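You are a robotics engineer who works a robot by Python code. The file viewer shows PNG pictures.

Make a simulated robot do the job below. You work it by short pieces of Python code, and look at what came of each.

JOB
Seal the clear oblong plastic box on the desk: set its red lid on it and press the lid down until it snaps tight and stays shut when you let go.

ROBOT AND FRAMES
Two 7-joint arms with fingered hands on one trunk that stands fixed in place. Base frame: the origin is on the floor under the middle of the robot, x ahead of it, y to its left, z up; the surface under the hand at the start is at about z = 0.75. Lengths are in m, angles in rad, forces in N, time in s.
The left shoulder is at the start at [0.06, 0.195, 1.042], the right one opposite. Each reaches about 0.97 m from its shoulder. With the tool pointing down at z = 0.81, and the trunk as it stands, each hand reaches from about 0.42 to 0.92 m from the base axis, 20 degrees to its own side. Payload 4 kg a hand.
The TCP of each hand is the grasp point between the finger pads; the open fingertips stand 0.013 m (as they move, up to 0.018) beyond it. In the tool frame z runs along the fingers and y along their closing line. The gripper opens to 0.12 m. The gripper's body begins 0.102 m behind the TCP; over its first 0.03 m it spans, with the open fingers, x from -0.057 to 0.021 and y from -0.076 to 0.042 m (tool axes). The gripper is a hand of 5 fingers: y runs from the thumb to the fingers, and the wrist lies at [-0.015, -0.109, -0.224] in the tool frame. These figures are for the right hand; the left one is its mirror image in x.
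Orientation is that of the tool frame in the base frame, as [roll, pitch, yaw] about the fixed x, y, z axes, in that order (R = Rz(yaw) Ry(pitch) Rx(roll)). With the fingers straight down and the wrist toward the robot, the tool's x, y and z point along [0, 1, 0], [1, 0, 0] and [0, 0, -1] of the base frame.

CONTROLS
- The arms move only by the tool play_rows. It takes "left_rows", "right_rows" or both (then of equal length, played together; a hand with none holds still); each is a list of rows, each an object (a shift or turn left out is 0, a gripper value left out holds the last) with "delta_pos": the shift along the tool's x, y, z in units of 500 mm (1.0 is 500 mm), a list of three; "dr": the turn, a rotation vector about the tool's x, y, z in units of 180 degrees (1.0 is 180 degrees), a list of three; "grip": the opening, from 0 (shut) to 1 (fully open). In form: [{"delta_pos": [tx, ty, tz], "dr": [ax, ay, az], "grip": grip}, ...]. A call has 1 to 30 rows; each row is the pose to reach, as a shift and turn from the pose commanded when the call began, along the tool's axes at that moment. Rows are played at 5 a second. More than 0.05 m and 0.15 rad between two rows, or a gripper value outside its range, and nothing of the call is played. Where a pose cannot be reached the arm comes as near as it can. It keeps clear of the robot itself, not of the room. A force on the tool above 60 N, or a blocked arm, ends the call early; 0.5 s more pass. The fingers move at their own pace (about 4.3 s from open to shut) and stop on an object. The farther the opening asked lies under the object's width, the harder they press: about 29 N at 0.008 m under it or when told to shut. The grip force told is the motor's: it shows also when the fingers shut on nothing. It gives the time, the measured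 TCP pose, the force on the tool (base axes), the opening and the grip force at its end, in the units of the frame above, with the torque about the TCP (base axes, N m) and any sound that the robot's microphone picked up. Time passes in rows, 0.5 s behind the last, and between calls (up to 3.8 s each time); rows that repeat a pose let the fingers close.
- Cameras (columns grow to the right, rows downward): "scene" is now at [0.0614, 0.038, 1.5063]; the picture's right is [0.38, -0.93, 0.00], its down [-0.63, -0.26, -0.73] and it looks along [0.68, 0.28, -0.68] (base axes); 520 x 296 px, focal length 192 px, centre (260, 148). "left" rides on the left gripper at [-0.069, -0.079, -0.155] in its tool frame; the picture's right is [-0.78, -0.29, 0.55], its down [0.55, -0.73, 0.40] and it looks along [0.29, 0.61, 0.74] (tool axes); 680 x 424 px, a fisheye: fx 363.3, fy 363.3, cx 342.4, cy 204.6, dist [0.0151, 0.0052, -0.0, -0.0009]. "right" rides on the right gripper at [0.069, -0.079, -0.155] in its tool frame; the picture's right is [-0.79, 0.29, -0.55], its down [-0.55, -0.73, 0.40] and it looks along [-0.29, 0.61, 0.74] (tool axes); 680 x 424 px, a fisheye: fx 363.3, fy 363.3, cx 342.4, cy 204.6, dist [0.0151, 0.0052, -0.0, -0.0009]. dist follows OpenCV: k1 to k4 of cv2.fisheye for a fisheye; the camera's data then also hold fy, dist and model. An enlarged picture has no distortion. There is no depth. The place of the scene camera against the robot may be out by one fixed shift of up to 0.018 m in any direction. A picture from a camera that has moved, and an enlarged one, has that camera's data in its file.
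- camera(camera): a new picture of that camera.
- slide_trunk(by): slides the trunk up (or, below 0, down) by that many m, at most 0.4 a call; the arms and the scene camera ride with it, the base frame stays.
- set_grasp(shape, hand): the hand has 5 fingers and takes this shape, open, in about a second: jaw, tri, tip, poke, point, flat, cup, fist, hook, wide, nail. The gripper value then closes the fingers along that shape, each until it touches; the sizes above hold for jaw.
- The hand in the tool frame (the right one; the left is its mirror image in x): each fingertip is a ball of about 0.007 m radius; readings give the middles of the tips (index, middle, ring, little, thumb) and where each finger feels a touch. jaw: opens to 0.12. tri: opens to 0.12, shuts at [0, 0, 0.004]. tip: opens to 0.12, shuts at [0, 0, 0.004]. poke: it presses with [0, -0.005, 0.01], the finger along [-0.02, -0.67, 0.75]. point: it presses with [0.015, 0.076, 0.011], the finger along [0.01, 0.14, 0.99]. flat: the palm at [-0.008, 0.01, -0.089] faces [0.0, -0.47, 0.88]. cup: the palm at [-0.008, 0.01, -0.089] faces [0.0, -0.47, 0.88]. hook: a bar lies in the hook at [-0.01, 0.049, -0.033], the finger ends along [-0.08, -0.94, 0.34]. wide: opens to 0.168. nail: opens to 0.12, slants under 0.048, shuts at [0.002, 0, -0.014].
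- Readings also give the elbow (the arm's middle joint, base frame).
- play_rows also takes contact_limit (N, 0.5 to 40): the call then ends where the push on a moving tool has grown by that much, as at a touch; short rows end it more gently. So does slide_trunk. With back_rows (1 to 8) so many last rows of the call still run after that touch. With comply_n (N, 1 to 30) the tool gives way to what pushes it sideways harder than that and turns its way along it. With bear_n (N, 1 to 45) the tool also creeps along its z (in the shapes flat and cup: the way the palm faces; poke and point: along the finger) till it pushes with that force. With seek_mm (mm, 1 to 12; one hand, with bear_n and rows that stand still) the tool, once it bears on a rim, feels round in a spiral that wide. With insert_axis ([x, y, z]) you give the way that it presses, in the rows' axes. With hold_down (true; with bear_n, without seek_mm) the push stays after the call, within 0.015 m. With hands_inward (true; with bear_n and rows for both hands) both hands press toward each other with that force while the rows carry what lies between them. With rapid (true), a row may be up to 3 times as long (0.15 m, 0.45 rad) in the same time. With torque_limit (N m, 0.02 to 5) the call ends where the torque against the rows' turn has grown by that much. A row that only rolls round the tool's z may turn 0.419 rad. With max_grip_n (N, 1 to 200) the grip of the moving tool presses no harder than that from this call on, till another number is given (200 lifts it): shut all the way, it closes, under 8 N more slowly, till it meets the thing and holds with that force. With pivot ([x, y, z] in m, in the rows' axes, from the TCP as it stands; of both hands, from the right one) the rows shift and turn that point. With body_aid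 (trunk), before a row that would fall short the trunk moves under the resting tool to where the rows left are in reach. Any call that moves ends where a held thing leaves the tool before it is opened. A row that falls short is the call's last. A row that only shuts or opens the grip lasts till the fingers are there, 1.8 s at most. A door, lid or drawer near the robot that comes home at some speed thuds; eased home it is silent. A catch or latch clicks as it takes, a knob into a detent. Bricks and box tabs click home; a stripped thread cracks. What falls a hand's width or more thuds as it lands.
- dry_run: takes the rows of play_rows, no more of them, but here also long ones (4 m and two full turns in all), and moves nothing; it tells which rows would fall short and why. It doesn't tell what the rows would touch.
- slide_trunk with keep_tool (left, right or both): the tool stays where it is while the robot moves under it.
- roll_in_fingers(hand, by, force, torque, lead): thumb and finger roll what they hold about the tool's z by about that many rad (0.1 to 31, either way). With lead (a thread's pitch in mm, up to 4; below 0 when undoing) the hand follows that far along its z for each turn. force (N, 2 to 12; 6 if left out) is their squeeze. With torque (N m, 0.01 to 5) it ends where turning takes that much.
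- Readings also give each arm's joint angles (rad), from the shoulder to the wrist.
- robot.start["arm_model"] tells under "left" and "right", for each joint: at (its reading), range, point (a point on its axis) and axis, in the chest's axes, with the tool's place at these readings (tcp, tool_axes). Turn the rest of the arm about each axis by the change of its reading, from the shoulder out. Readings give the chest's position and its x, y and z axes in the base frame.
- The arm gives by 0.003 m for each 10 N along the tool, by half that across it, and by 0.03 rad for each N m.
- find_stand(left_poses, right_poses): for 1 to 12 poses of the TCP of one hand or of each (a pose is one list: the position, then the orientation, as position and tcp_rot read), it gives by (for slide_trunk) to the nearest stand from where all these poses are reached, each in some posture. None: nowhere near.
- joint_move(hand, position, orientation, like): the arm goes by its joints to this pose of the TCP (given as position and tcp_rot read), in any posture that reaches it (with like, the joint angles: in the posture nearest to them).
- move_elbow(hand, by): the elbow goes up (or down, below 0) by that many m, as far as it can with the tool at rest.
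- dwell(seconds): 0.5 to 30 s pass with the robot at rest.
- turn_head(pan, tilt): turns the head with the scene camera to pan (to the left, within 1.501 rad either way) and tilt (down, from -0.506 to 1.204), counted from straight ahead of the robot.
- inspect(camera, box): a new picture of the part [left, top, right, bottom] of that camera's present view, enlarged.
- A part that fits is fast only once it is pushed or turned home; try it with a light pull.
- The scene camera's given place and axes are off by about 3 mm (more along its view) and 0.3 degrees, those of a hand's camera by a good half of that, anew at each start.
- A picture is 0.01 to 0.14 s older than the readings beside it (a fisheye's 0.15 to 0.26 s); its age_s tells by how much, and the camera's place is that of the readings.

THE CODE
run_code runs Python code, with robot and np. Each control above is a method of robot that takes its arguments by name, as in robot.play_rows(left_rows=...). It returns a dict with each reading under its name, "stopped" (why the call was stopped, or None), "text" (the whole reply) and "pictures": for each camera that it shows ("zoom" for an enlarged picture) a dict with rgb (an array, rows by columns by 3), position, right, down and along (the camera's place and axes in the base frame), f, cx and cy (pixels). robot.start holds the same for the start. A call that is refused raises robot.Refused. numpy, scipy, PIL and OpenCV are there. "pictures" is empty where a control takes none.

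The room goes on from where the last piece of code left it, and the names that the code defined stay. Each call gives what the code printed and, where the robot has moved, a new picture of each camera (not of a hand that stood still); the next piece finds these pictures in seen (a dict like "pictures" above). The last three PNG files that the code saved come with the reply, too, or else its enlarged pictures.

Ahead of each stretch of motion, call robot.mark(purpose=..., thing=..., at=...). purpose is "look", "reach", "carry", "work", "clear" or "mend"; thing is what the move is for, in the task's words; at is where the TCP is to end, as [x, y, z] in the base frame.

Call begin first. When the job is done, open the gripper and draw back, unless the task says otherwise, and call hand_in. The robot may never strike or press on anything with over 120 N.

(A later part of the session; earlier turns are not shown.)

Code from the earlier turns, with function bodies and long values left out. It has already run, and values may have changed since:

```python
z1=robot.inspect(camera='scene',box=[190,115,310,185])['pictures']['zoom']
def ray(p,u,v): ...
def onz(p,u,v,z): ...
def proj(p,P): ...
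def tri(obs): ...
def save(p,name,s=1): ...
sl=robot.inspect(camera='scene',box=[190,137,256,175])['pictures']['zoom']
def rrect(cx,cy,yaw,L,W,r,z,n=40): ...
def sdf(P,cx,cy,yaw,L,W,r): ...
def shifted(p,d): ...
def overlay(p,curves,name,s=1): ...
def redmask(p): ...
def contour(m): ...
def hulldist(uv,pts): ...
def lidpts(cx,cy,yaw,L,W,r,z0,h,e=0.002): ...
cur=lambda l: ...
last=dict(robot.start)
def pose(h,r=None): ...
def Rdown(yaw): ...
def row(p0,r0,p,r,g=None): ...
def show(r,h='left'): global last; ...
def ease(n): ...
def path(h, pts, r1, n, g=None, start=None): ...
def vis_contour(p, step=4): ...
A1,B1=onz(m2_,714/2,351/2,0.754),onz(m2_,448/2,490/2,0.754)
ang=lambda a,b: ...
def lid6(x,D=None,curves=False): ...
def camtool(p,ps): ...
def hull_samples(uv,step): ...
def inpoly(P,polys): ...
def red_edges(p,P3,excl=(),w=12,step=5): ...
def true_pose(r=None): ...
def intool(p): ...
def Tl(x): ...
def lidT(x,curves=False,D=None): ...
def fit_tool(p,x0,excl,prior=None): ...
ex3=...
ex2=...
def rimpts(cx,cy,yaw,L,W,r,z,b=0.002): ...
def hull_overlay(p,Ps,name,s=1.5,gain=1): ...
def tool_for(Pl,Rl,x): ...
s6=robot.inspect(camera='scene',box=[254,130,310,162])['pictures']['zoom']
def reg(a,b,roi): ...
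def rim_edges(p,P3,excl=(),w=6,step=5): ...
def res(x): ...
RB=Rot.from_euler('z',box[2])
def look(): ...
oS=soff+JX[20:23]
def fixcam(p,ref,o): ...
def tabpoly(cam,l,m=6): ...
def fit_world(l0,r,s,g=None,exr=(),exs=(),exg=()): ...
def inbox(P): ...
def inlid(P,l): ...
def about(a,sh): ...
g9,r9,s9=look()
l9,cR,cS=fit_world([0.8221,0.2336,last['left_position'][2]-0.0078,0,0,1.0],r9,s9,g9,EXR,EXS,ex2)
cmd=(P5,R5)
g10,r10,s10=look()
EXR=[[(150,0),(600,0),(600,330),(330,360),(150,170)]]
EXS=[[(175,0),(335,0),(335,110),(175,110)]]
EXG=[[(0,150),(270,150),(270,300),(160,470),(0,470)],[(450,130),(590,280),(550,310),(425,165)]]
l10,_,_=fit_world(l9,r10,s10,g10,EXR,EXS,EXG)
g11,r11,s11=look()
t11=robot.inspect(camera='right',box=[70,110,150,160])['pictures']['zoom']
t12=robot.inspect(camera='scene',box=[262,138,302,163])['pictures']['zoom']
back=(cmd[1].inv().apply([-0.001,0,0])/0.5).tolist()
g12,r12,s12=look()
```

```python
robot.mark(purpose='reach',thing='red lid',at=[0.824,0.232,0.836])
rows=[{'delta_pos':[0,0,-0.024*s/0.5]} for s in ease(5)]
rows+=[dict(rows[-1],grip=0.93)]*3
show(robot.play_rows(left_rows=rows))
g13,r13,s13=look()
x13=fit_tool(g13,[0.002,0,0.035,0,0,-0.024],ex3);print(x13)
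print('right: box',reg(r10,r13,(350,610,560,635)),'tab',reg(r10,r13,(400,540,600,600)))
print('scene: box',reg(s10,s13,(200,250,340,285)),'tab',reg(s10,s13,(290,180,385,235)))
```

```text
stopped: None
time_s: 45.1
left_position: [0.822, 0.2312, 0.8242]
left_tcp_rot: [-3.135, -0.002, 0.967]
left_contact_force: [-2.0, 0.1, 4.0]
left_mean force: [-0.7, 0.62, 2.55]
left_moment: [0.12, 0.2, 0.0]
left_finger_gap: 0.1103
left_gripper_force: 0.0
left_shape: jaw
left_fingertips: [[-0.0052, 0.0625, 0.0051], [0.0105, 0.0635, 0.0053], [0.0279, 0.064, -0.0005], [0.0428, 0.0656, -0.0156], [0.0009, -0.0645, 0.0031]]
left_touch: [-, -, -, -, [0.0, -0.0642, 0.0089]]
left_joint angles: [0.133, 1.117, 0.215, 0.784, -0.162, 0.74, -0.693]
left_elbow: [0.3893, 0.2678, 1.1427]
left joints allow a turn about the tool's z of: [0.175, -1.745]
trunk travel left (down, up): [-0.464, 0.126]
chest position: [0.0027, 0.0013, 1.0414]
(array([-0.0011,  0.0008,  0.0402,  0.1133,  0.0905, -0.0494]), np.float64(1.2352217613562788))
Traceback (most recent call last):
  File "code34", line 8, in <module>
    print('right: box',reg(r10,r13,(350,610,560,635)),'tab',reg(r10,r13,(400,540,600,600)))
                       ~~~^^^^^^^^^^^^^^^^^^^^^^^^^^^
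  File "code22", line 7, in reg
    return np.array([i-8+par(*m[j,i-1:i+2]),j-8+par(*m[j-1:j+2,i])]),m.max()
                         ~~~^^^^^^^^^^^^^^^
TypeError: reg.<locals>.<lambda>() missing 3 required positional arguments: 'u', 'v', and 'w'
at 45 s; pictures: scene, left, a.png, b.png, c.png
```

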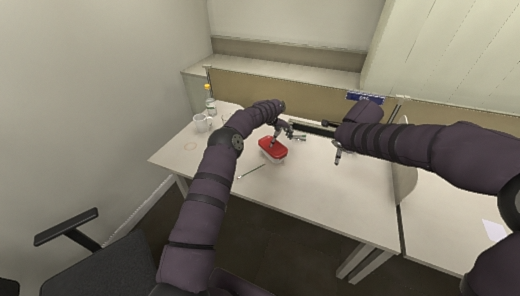

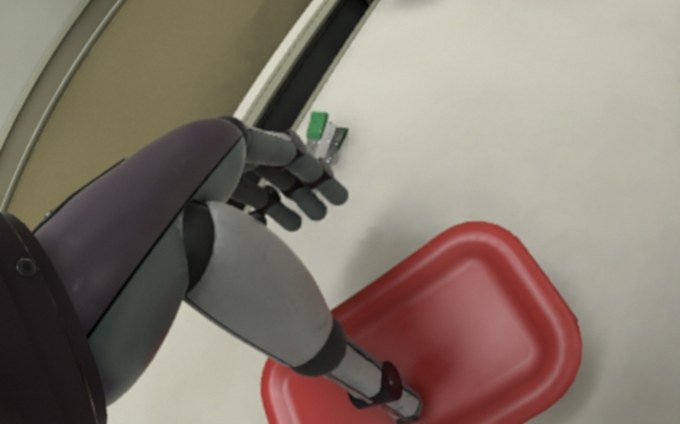

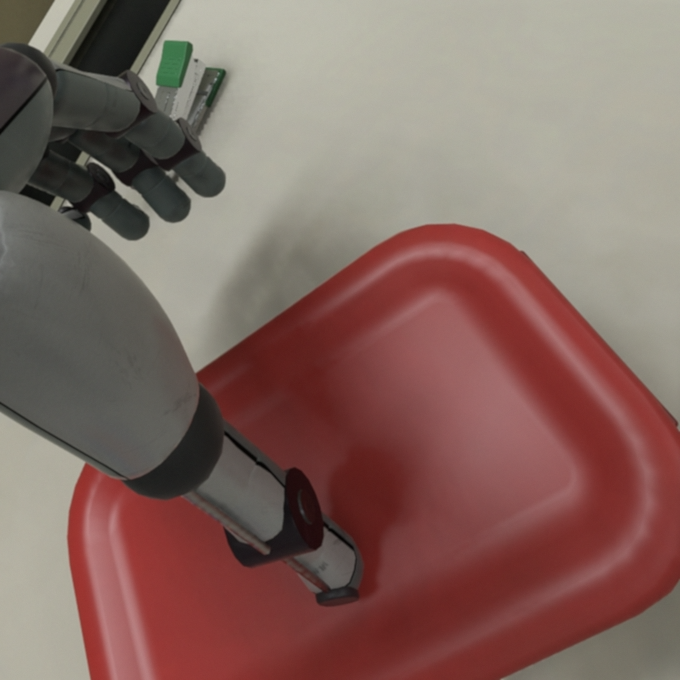

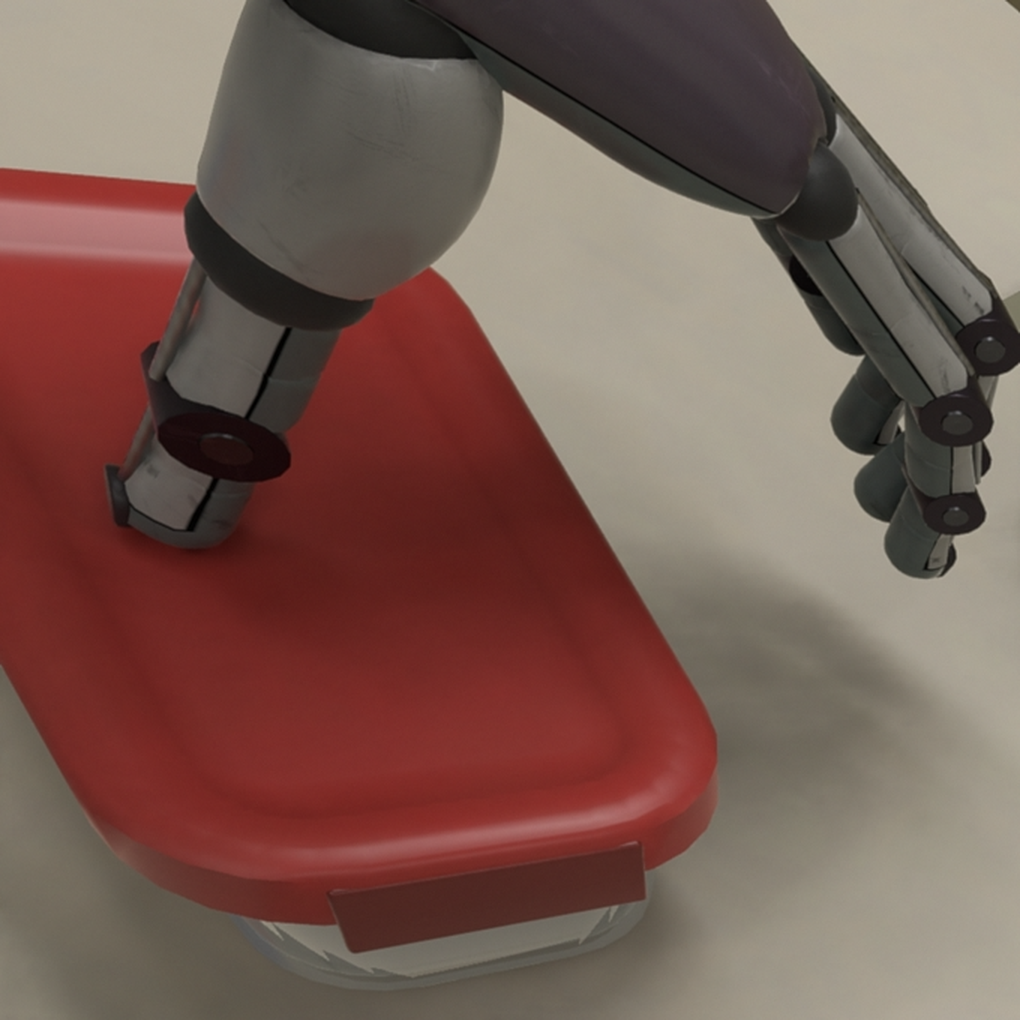

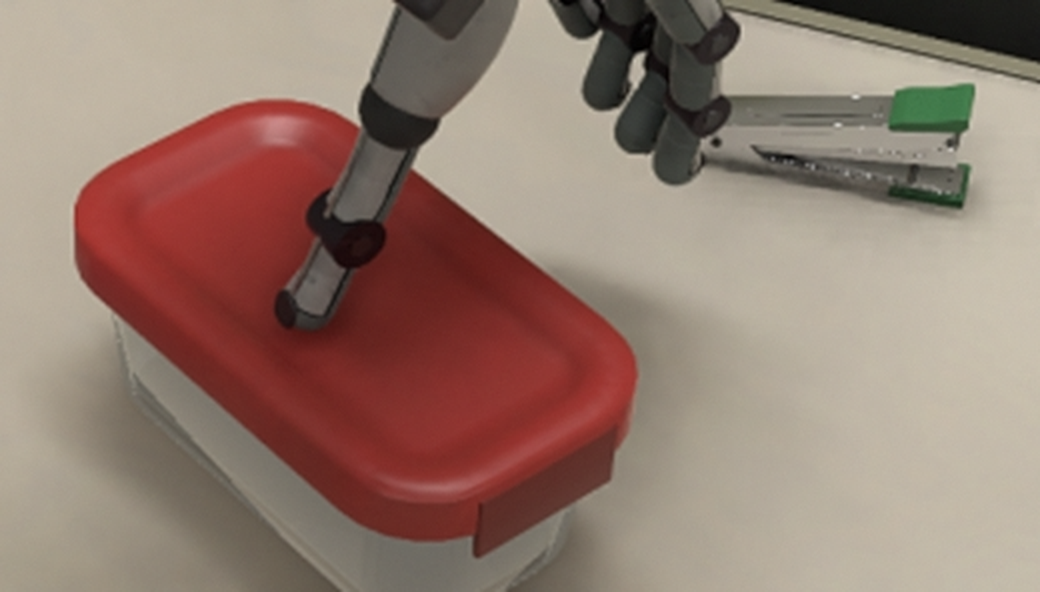

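```python
r13w=robot.inspect(camera='right',box=[0,10,150,185])['pictures']['zoom']
EXR=[[(110,0),(350,0),(350,150),(295,185),(110,160)]];EXS=[[(172,0),(265,0),(215,95),(172,95)]];EXG=[[(0,190),(205,340),(205,385),(100,480),(0,480)],[(520,235),(680,400),(680,440),(505,260)]]
cS=fixcam(s13,s6,oS)
d=onz(cS,476/2,557/2,0.792)-onz(cS,602/2,488/2,0.792);print(d,RB.inv().apply(d))
l13,cR,cS=fit_world(l10+np.r_[d,0,0,0],r13,s13,g13,EXR,EXS,EXG)
p_,R_=pose('left');xt=R_.inv().apply(l13[:3]-p_)
x13=fit_tool(g13,np.r_[xt,0,0,-(l13[5]-0.968)],EXG,300);print(xt,x13)
hull_overlay(cS,[lid6(l13)],'a.png',2);hull_overlay(intool(g13),[lidT(x13[0])],'b.png',1)
```

```text
[-0.0381  0.024   0.    ] [-0.0004  0.045   0.    ]
lid [ 0.7824  0.2604  0.8001  0.0011 -0.002   1.0474] fit 0.13 [-0.0009 -0.0014 -0.0001] 
 in box frame [ 0.0011  0.0479 -0.0062] yaw 0.0479
[ 0.0015 -0.049   0.0244] (array([ 0.0027, -0.0482,  0.0226,  0.    ,  0.0006, -0.0768]), np.float64(0.09459807824646962))
at 45 s; pictures: a.png, b.png
```

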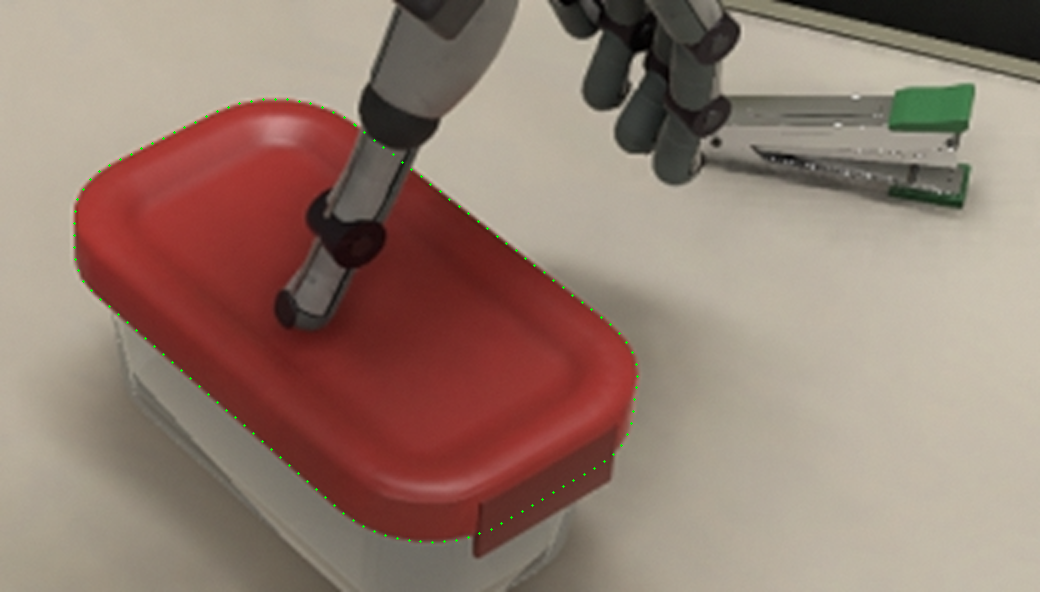

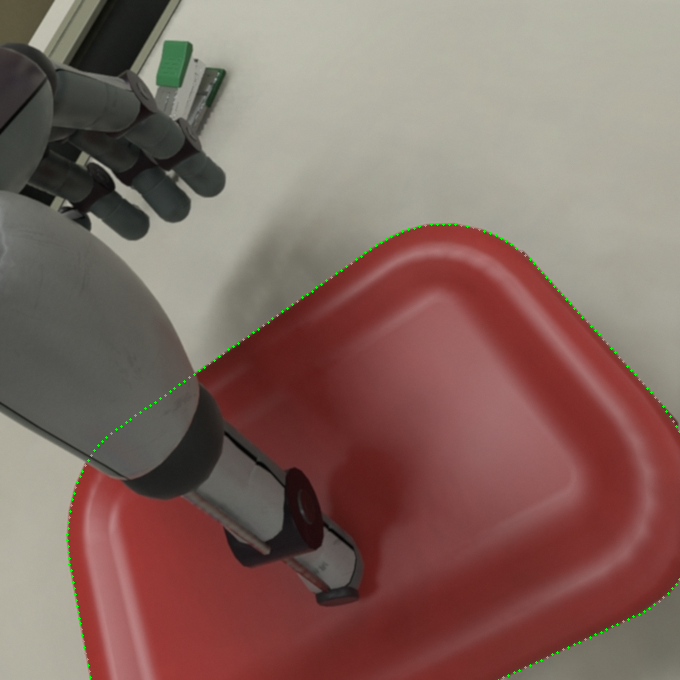

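```python
wp=[(0,-0.003),(0,-0.009),(-0.003,-0.015),(-0.012,-0.018),(-0.025,-0.019),(-0.038,-0.018),(-0.046,-0.015),(-0.048,-0.010),(-0.048,-0.004),(-0.048,0.002),(-0.048,0.007),(-0.048,0.009)]
rows=[{'delta_pos':[0,y/0.5,z/0.5],'dr':[0,0,-0.058*(y/-0.048)/np.pi],'grip':0.96} for y,z in wp]
robot.mark(purpose='reach',thing='red lid',at=[0.782,0.259,0.812])
r=robot.play_rows(left_rows=rows);show(r)
g14=robot.inspect(camera='left',box=[230,110,560,424])['pictures']['zoom']
x14=fit_tool(g14,[0.0027,0,0.012,0,0,-0.02],ex2,300);print(x14)
if r['stopped'] is None and abs(x14[0][1])<0.004 and 0.008<x14[0][2]<0.0135:
    show(robot.play_rows(left_rows=[{'grip':0.72}]*2,max_grip_n=8))
g15,r15,s15=look()
```

```text
stopped: None
time_s: 47.8
left_position: [0.7837, 0.2576, 0.8135]
left_tcp_rot: [-3.14, -0.002, 1.024]
left_contact_force: [-0.2, -0.3, -0.4]
left_moment: [-0.01, -0.01, -0.02]
left_finger_gap: 0.1143
left_gripper_force: 0.0
left_shape: jaw
left_fingertips: [[-0.0055, 0.0644, 0.0044], [0.0112, 0.0642, 0.0049], [0.0278, 0.065, 0.0], [0.0434, 0.0672, -0.0174], [0.0, -0.0649, 0.0013]]
left_joint angles: [0.178, 0.956, 0.162, 1.094, -0.098, 0.562, -0.696]
left_elbow: [0.3655, 0.3018, 1.1886]
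left joints allow a turn about the tool's z of: [0.524, -2.094]
trunk travel left (down, up): [-0.464, 0.126]
chest position: [0.003, 0.0015, 1.0414]
(array([ 0.0033,  0.0005,  0.0144,  0.0008,  0.0003, -0.0193]), np.float64(0.1125207343790215))
at 48 s; pictures: scene, left, a.png, b.png, c.png
```

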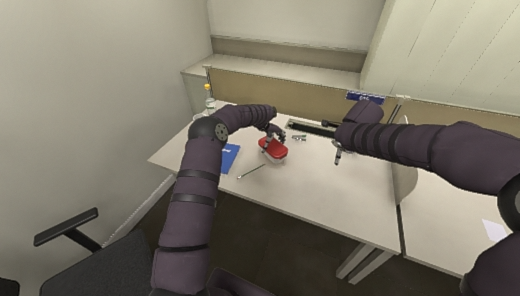

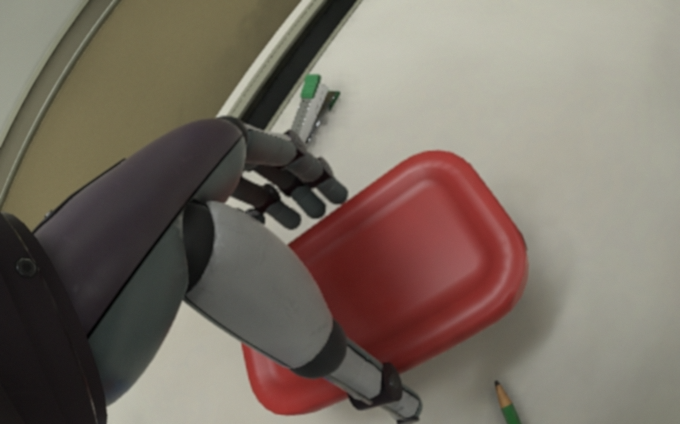

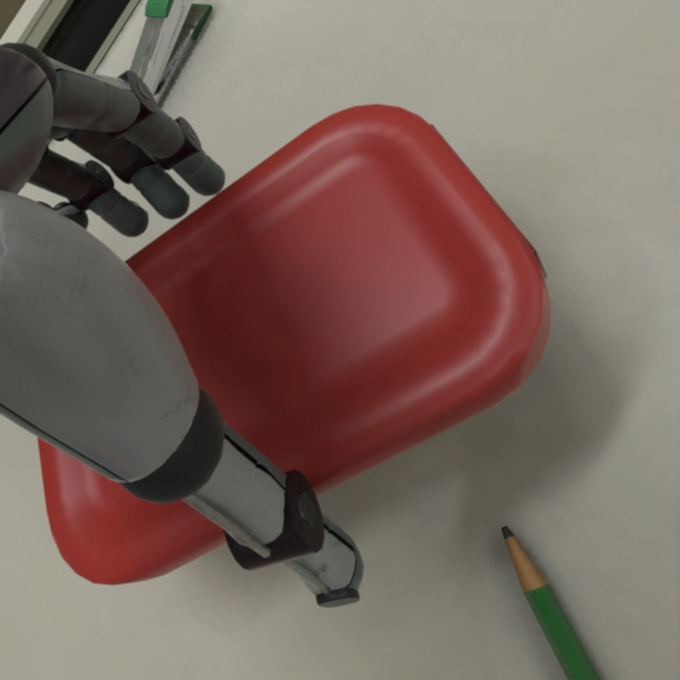

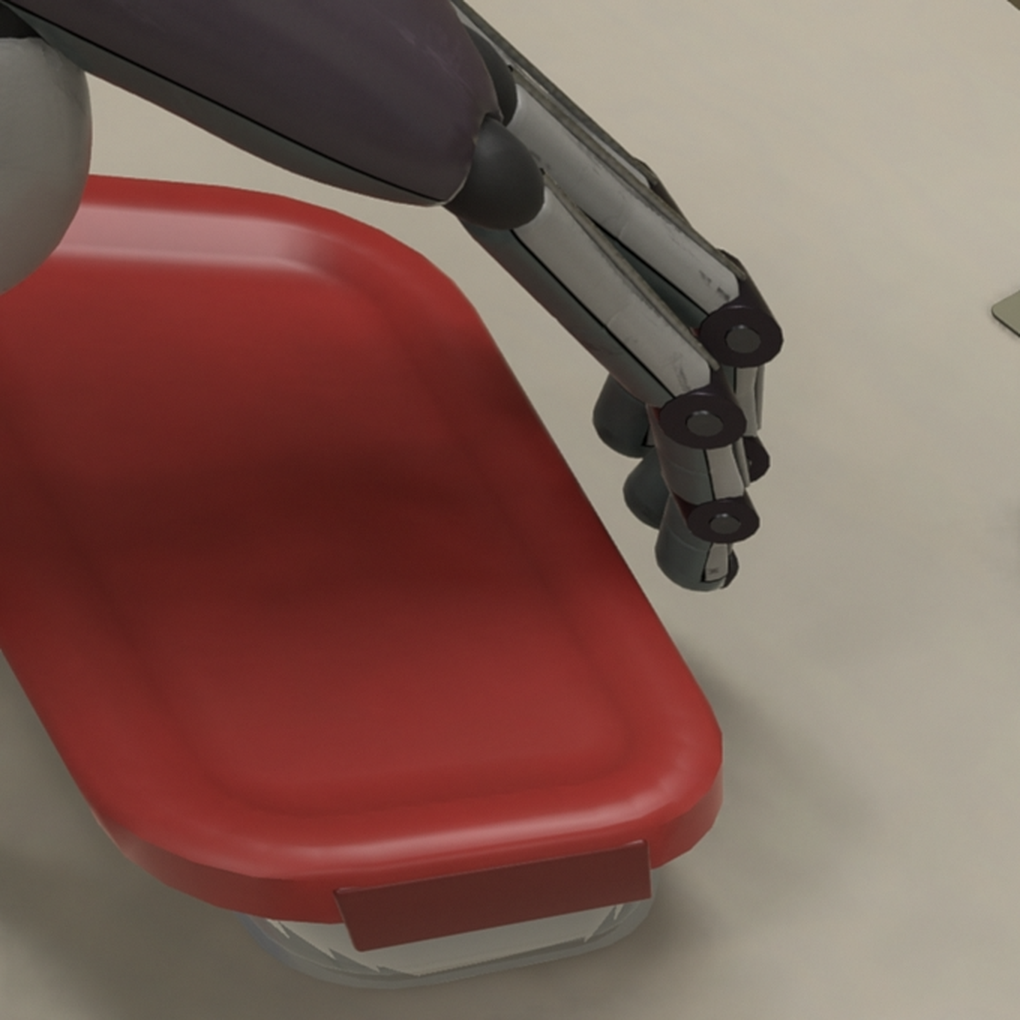

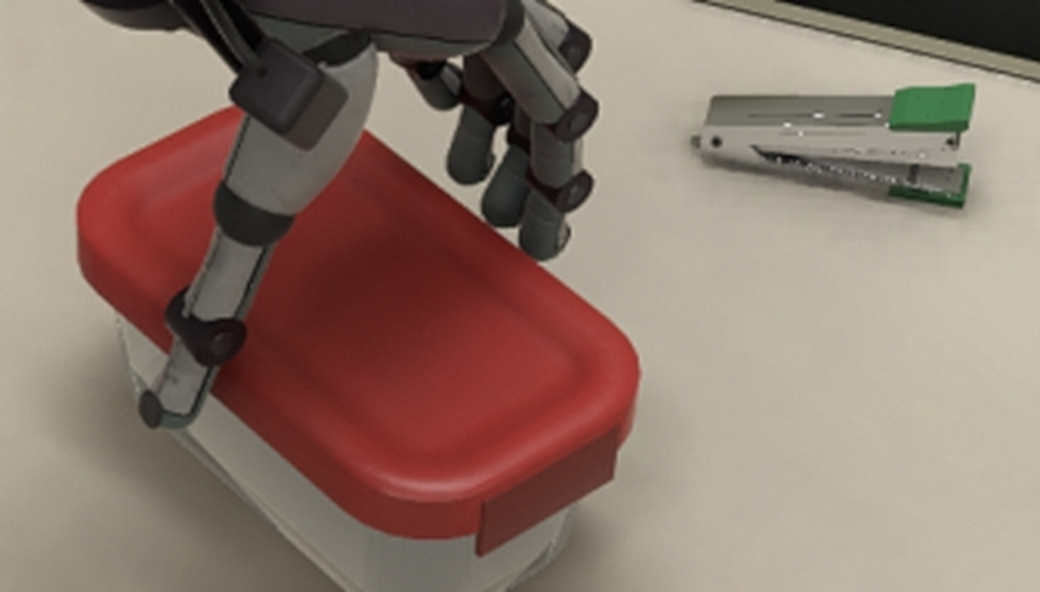

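```python
def look2():
    r=robot.inspect(camera='right',box=[0,60,160,190])['pictures']['zoom']
    s=robot.inspect(camera='scene',box=[244,132,308,169])['pictures']['zoom']
    save(r,'b.png',1.5);save(s,'c.png',2);return r,s
robot.mark(purpose='reach',thing='red lid',at=[0.783,0.258,0.8105])
show(robot.play_rows(left_rows=[{'delta_pos':[0,0,0.003/0.5],'grip':0.9}]+[{'delta_pos':[0,0,0.003/0.5],'grip':0.72}]*3,max_grip_n=8))
ra,sa=look2();save(sa,'a.png',2)
robot.mark(purpose='work',thing='red lid',at=[0.783,0.258,0.817])
show(robot.play_rows(left_rows=[{'delta_pos':[0,0,-0.0065*s/0.5]} for s in list(ease(4))+[1,1,1]]))
rb_,sb_=look2()
```

```text
stopped: None
time_s: 49.3
left_position: [0.7833, 0.2585, 0.8096]
left_tcp_rot: [-3.139, 0.0, 1.025]
left_contact_force: [0.4, 1.0, -0.3]
left_mean force: [-0.13, 0.03, -0.12]
left_moment: [-0.03, -0.07, 0.0]
left_finger_gap: 0.0948
left_gripper_force: 8.0
left_shape: jaw
left_fingertips: [[-0.0063, 0.0541, 0.0051], [0.0105, 0.0548, 0.0048], [0.027, 0.0537, 0.0007], [0.0429, 0.0515, -0.0152], [0.0002, -0.0544, 0.0036]]
left_touch: [[-0.0058, 0.0494, 0.0053], [0.0109, 0.0493, 0.0048], [0.0269, 0.0477, 0.0001], -, [0.0004, -0.0493, -0.002]]
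left_joint angles: [0.18, 0.962, 0.162, 1.093, -0.098, 0.557, -0.698]
left_elbow: [0.3657, 0.2966, 1.1861]
left joints allow a turn about the tool's z of: [0.524, -2.094]
trunk travel left (down, up): [-0.464, 0.126]
chest position: [0.003, 0.0014, 1.0414]
stopped: None
time_s: 50.8
left_position: [0.7831, 0.2589, 0.8141]
left_tcp_rot: [-3.14, 0.0, 1.025]
left_contact_force: [-0.3, 0.1, -1.3]
left_mean force: [0.19, -0.11, -1.67]
left_moment: [0.01, -0.03, 0.02]
left_finger_gap: 0.0952
left_gripper_force: 7.9
left_shape: jaw
left_fingertips: [[-0.0063, 0.0541, 0.0051], [0.0105, 0.0548, 0.0048], [0.027, 0.0537, 0.0007], [0.0429, 0.0515, -0.0152], [0.0002, -0.0544, 0.0036]]
left_touch: [[-0.0069, 0.0485, 0.0047], [0.011, 0.0491, 0.0054], [0.0269, 0.0482, -0.0001], -, [0.0002, -0.0487, -0.0023]]
left_joint angles: [0.178, 0.955, 0.162, 1.091, -0.099, 0.565, -0.696]
left_elbow: [0.365, 0.2991, 1.1887]
left joints allow a turn about the tool's z of: [0.524, -2.094]
trunk travel left (down, up): [-0.464, 0.126]
chest position: [0.003, 0.0015, 1.0414]
at 51 s; pictures: scene, left, a.png, b.png, c.png
```

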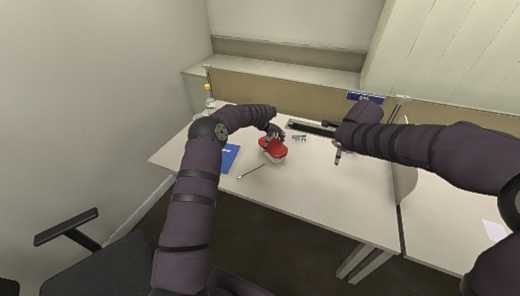

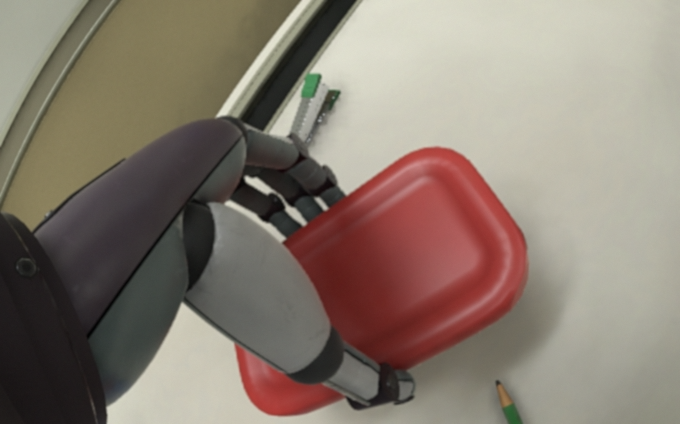

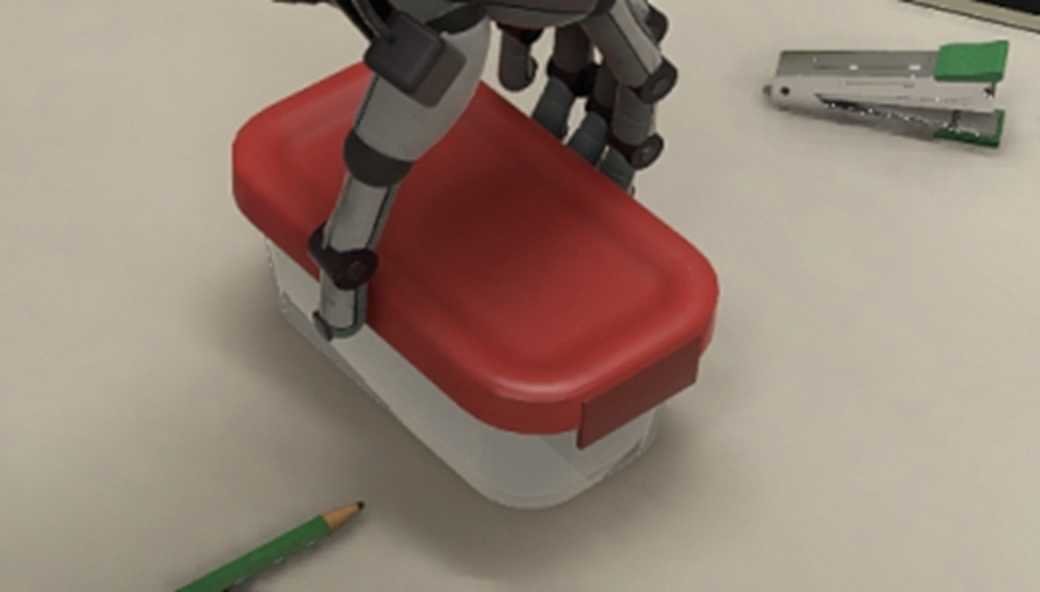

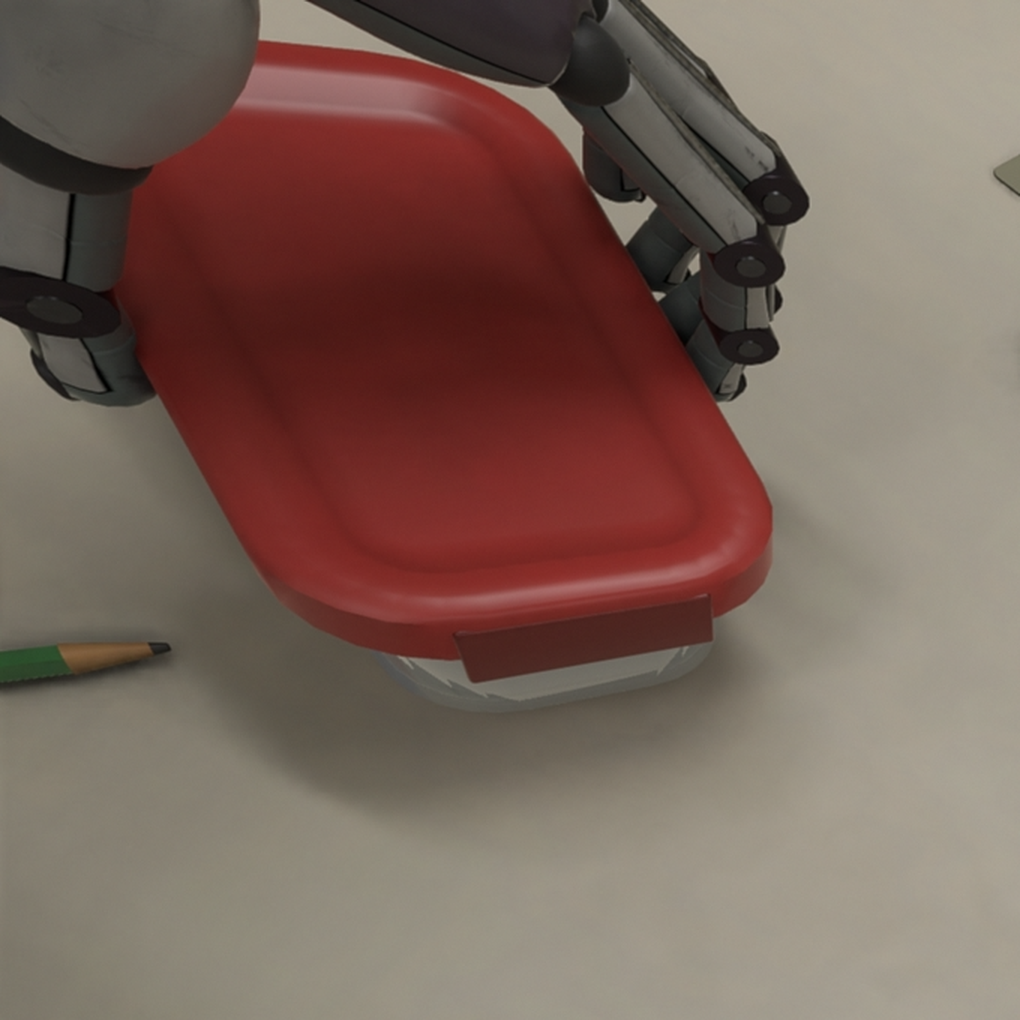

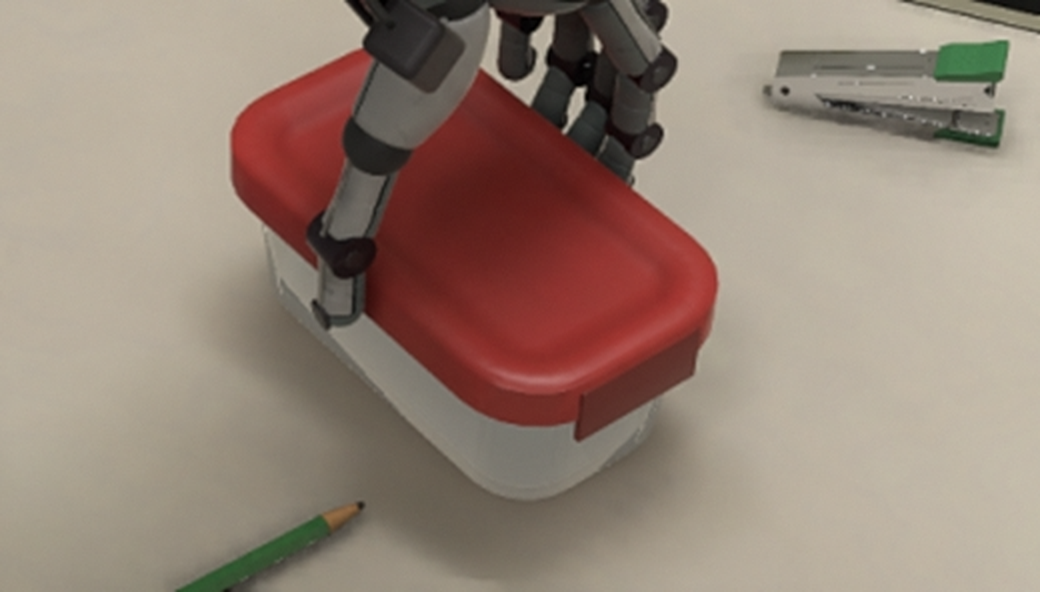

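```python
print('rise of box',reg(sa,sb_,(225,228,320,260)),'rise of lid',reg(sa,sb_,(280,165,360,228)))
p_,R_=pose('left');cmd=(np.array([0.7832,0.2587,0.8160]),Rdown(1.025-np.pi/2))
Pe=np.array([0.8210,0.2316,0.8140]);Re=Rdown(0.980-np.pi/2)
robot.mark(purpose='mend',thing='clear oblong plastic box',at=[Pe[0],Pe[1],0.8095])
show(robot.play_rows(left_rows=path('left',[(cmd[0]+Pe)/2+[0,0,0.005],Pe+[0,0,0.003],Pe],Re,8,start=cmd)))
show(robot.play_rows(left_rows=[{'delta_pos':[0,0,d/0.5]} for d in(0.0015,0.003,0.0042,0.005,0.005,0.005)],contact_limit=3))
_=look2()
```

```text
rise of box (array([-1.5417, -4.5424]), np.float32(0.9481559)) rise of lid (array([-0.8121, -3.7639]), np.float32(0.9845963))
stopped: None
time_s: 52.7
left_position: [0.8205, 0.2315, 0.8133]
left_tcp_rot: [-3.137, 0.001, 0.984]
left_contact_force: [0.0, -0.1, -1.2]
left_moment: [0.0, 0.04, -0.03]
left_finger_gap: 0.0952
left_gripper_force: 7.7
left_shape: jaw
left_fingertips: [[-0.0063, 0.0541, 0.0051], [0.0105, 0.0548, 0.0048], [0.027, 0.0537, 0.0007], [0.0429, 0.0515, -0.0152], [0.0002, -0.0544, 0.0036]]
left_touch: [[-0.0058, 0.0493, 0.0057], [0.0111, 0.0487, 0.0047], [0.0265, 0.0482, -0.0001], -, [0.0002, -0.0493, -0.0023]]
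left_joint angles: [0.138, 1.112, 0.208, 0.817, -0.159, 0.703, -0.684]
left_elbow: [0.3896, 0.271, 1.1422]
left joints allow a turn about the tool's z of: [0.175, -1.745]
trunk travel left (down, up): [-0.464, 0.126]
chest position: [0.0031, 0.0014, 1.0414]
stopped: None
time_s: 54.1
left_position: [0.8202, 0.2319, 0.8092]
left_tcp_rot: [-3.141, 0.0, 0.983]
left_contact_force: [-0.9, -0.3, 1.4]
left_mean force: [-0.77, 0.03, 0.72]
left_moment: [-0.02, -0.07, -0.05]
left_finger_gap: 0.0951
left_gripper_force: 8.1
left_shape: jaw
left_fingertips: [[-0.0063, 0.0541, 0.0051], [0.0105, 0.0548, 0.0048], [0.027, 0.0537, 0.0007], [0.0429, 0.0515, -0.0152], [0.0002, -0.0554, 0.0039]]
left_touch: [[-0.0056, 0.0493, 0.0046], [0.0109, 0.0488, 0.0054], [0.0269, 0.0489, 0.0002], -, [0.0005, -0.0498, -0.002]]
left_joint angles: [0.141, 1.119, 0.211, 0.813, -0.159, 0.698, -0.689]
left_elbow: [0.3924, 0.2724, 1.1431]
left joints allow a turn about the tool's z of: [0.175, -1.745]
trunk travel left (down, up): [-0.464, 0.126]
chest position: [0.0029, 0.0013, 1.0414]
at 54 s; pictures: scene, left, b.png, c.png
```

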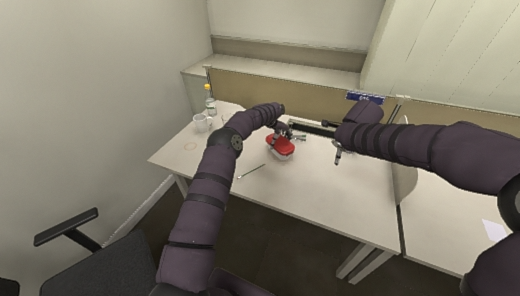

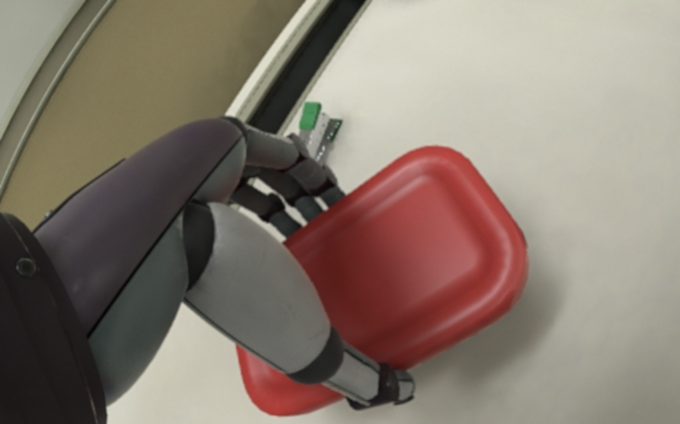

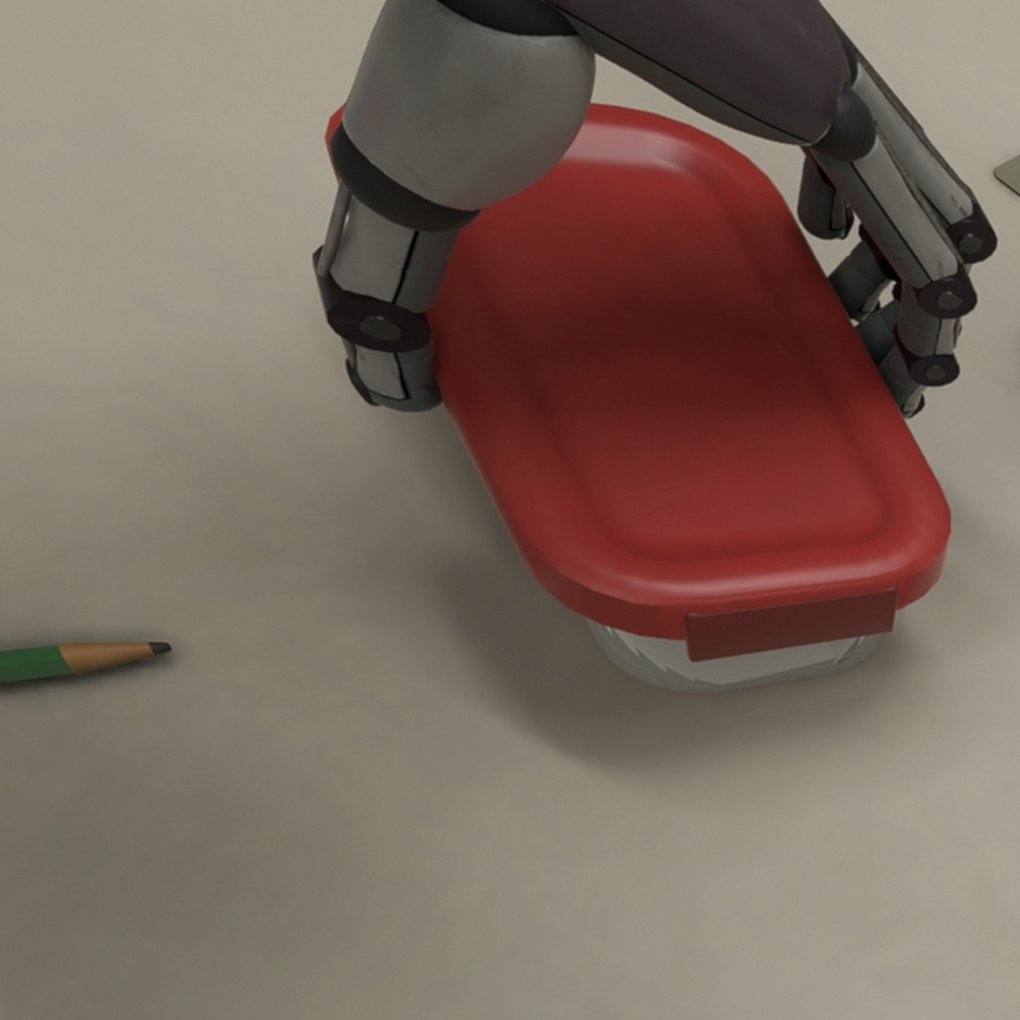

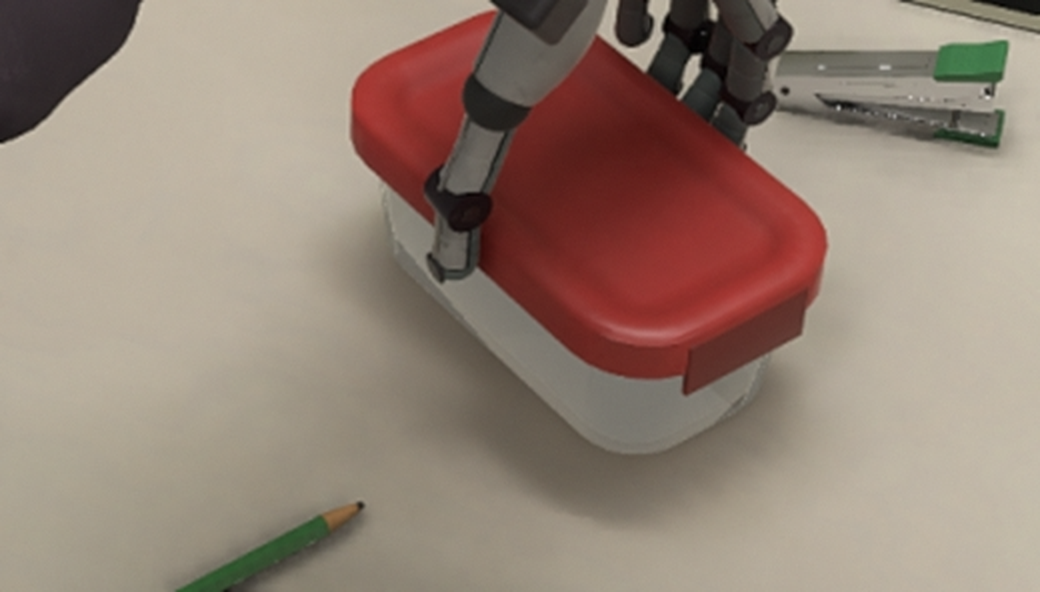

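```python
pn=robot.inspect(camera='scene',box=[230,158,274,183])['pictures']['zoom'];save(pn,'a.png',2)
save(np.asarray(sl['rgb'])[140:296,360:520],'b.png',5)
save(np.asarray(z1['rgb'])[165:290,180:300],'c.png',6)
```

```text
at 54 s; pictures: a.png, b.png, c.png
```

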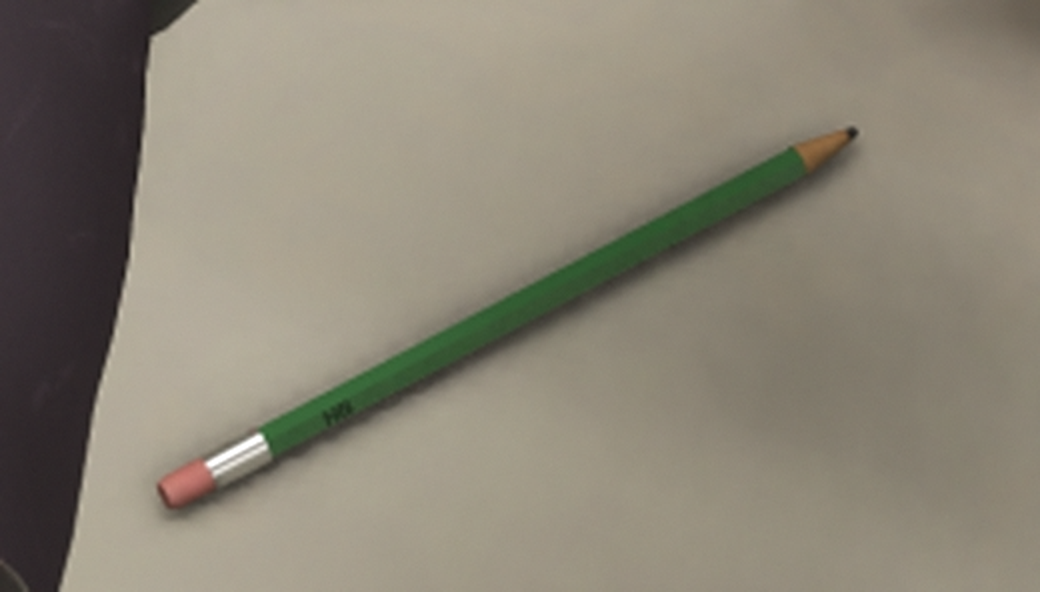

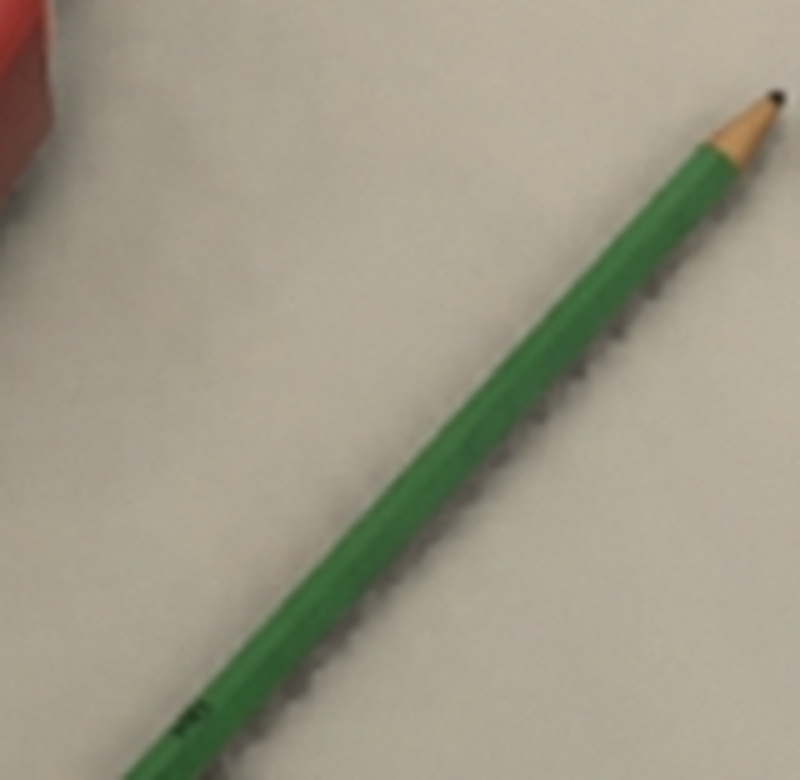

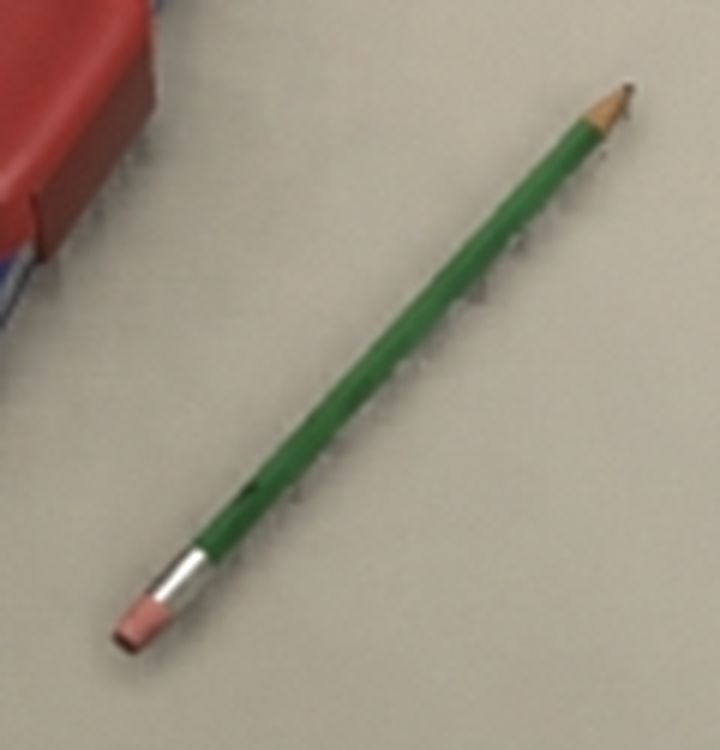

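```python
cmd=(Pe-[0,0,0.005],Re)
u=(A1-B1)/np.linalg.norm(A1-B1);nrm=np.array([-u[1],u[0],0]);C1=(A1+B1)/2
Ph=C1+0.022*u-0.018*nrm;Ph[2]=0.80;Rh=Rdown(np.radians(-25))
robot.mark(purpose='clear',thing='clear oblong plastic box',at=Ph.tolist())
rows=path('left',[cmd[0]+[0,0,0.05],cmd[0]+[0,0,0.07],cmd[0]+[-0.01,0,0.08],Ph+[0,0,0.09],Ph+[0,0,0.06],Ph],Rh,18,g=1.0,start=cmd)
W_=np.array([cmd[0]+cmd[1].apply(np.array(w['delta_pos'])*.5) for w in rows]);d=(cmd[0]-W_)[:,:2]@[0.84,-0.54];print(np.c_[d,W_[:,2]].round(3).T)
assert W_[(d>0.005)&(d<0.145),2].min()>0.838
show(robot.play_rows(left_rows=[{'grip':0.97}]+rows));cmd=(Ph,Rh)
robot.mark(purpose='mend',thing='pencil',at=Ph.tolist())
show(robot.set_grasp(shape='poke',hand='left'))
p1=robot.inspect(camera='left',box=[250,130,560,424])['pictures']['zoom'];save(p1,'a.png',1.5)
```

```text
[[0.    0.    0.    0.001 0.003 0.009 0.021 0.039 0.065 0.095 0.124 0.149 0.167 0.176 0.18  0.181 0.182 0.182]
 [0.812 0.819 0.829 0.84  0.852 0.862 0.871 0.876 0.879 0.878 0.873 0.864 0.852 0.838 0.824 0.812 0.803 0.8  ]]
stopped: None
time_s: 59.8
left_position: [0.6413, 0.2887, 0.8008]
left_tcp_rot: [3.141, 0.001, 1.132]
left_contact_force: [-0.5, -0.1, -0.4]
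left_moment: [0.01, 0.02, 0.02]
left_finger_gap: 0.1181
left_gripper_force: 0.0
left_shape: jaw
left_fingertips: [[-0.0053, 0.0673, 0.0049], [0.0111, 0.0671, 0.0054], [0.0281, 0.0682, 0.0002], [0.0432, 0.0689, -0.0174], [-0.0003, -0.068, 0.0011]]
left_joint angles: [0.253, 0.607, 0.11, 1.765, 0.019, 0.195, -0.744]
left_elbow: [0.2865, 0.3397, 1.2783]
left joints allow a turn about the tool's z of: [3.142, -3.665]
trunk travel left (down, up): [-0.464, 0.126]
chest position: [0.0026, 0.0016, 1.0414]
stopped: None
time_s: 61.4
left_position: [0.6412, 0.2887, 0.801]
left_tcp_rot: [3.141, 0.001, 1.132]
left_contact_force: [-0.1, 1.0, 0.7]
left_moment: [0.04, 0.01, 0.01]
left_finger_gap: 0.0001
left_gripper_force: 0.0
left_shape: poke
left_fingertips: [[-0.0012, 0.0048, 0.0067], [0.0085, -0.008, -0.0498], [0.0232, -0.0107, -0.0587], [0.0375, -0.0108, -0.0687], [-0.0098, 0.008, -0.0449]]
left_joint angles: [0.253, 0.607, 0.11, 1.765, 0.019, 0.195, -0.744]
left_elbow: [0.2827, 0.3375, 1.2749]
trunk travel left (down, up): [-0.464, 0.126]
chest position: [0.0025, 0.0016, 1.0414]
at 61 s; pictures: scene, left, a.png
```

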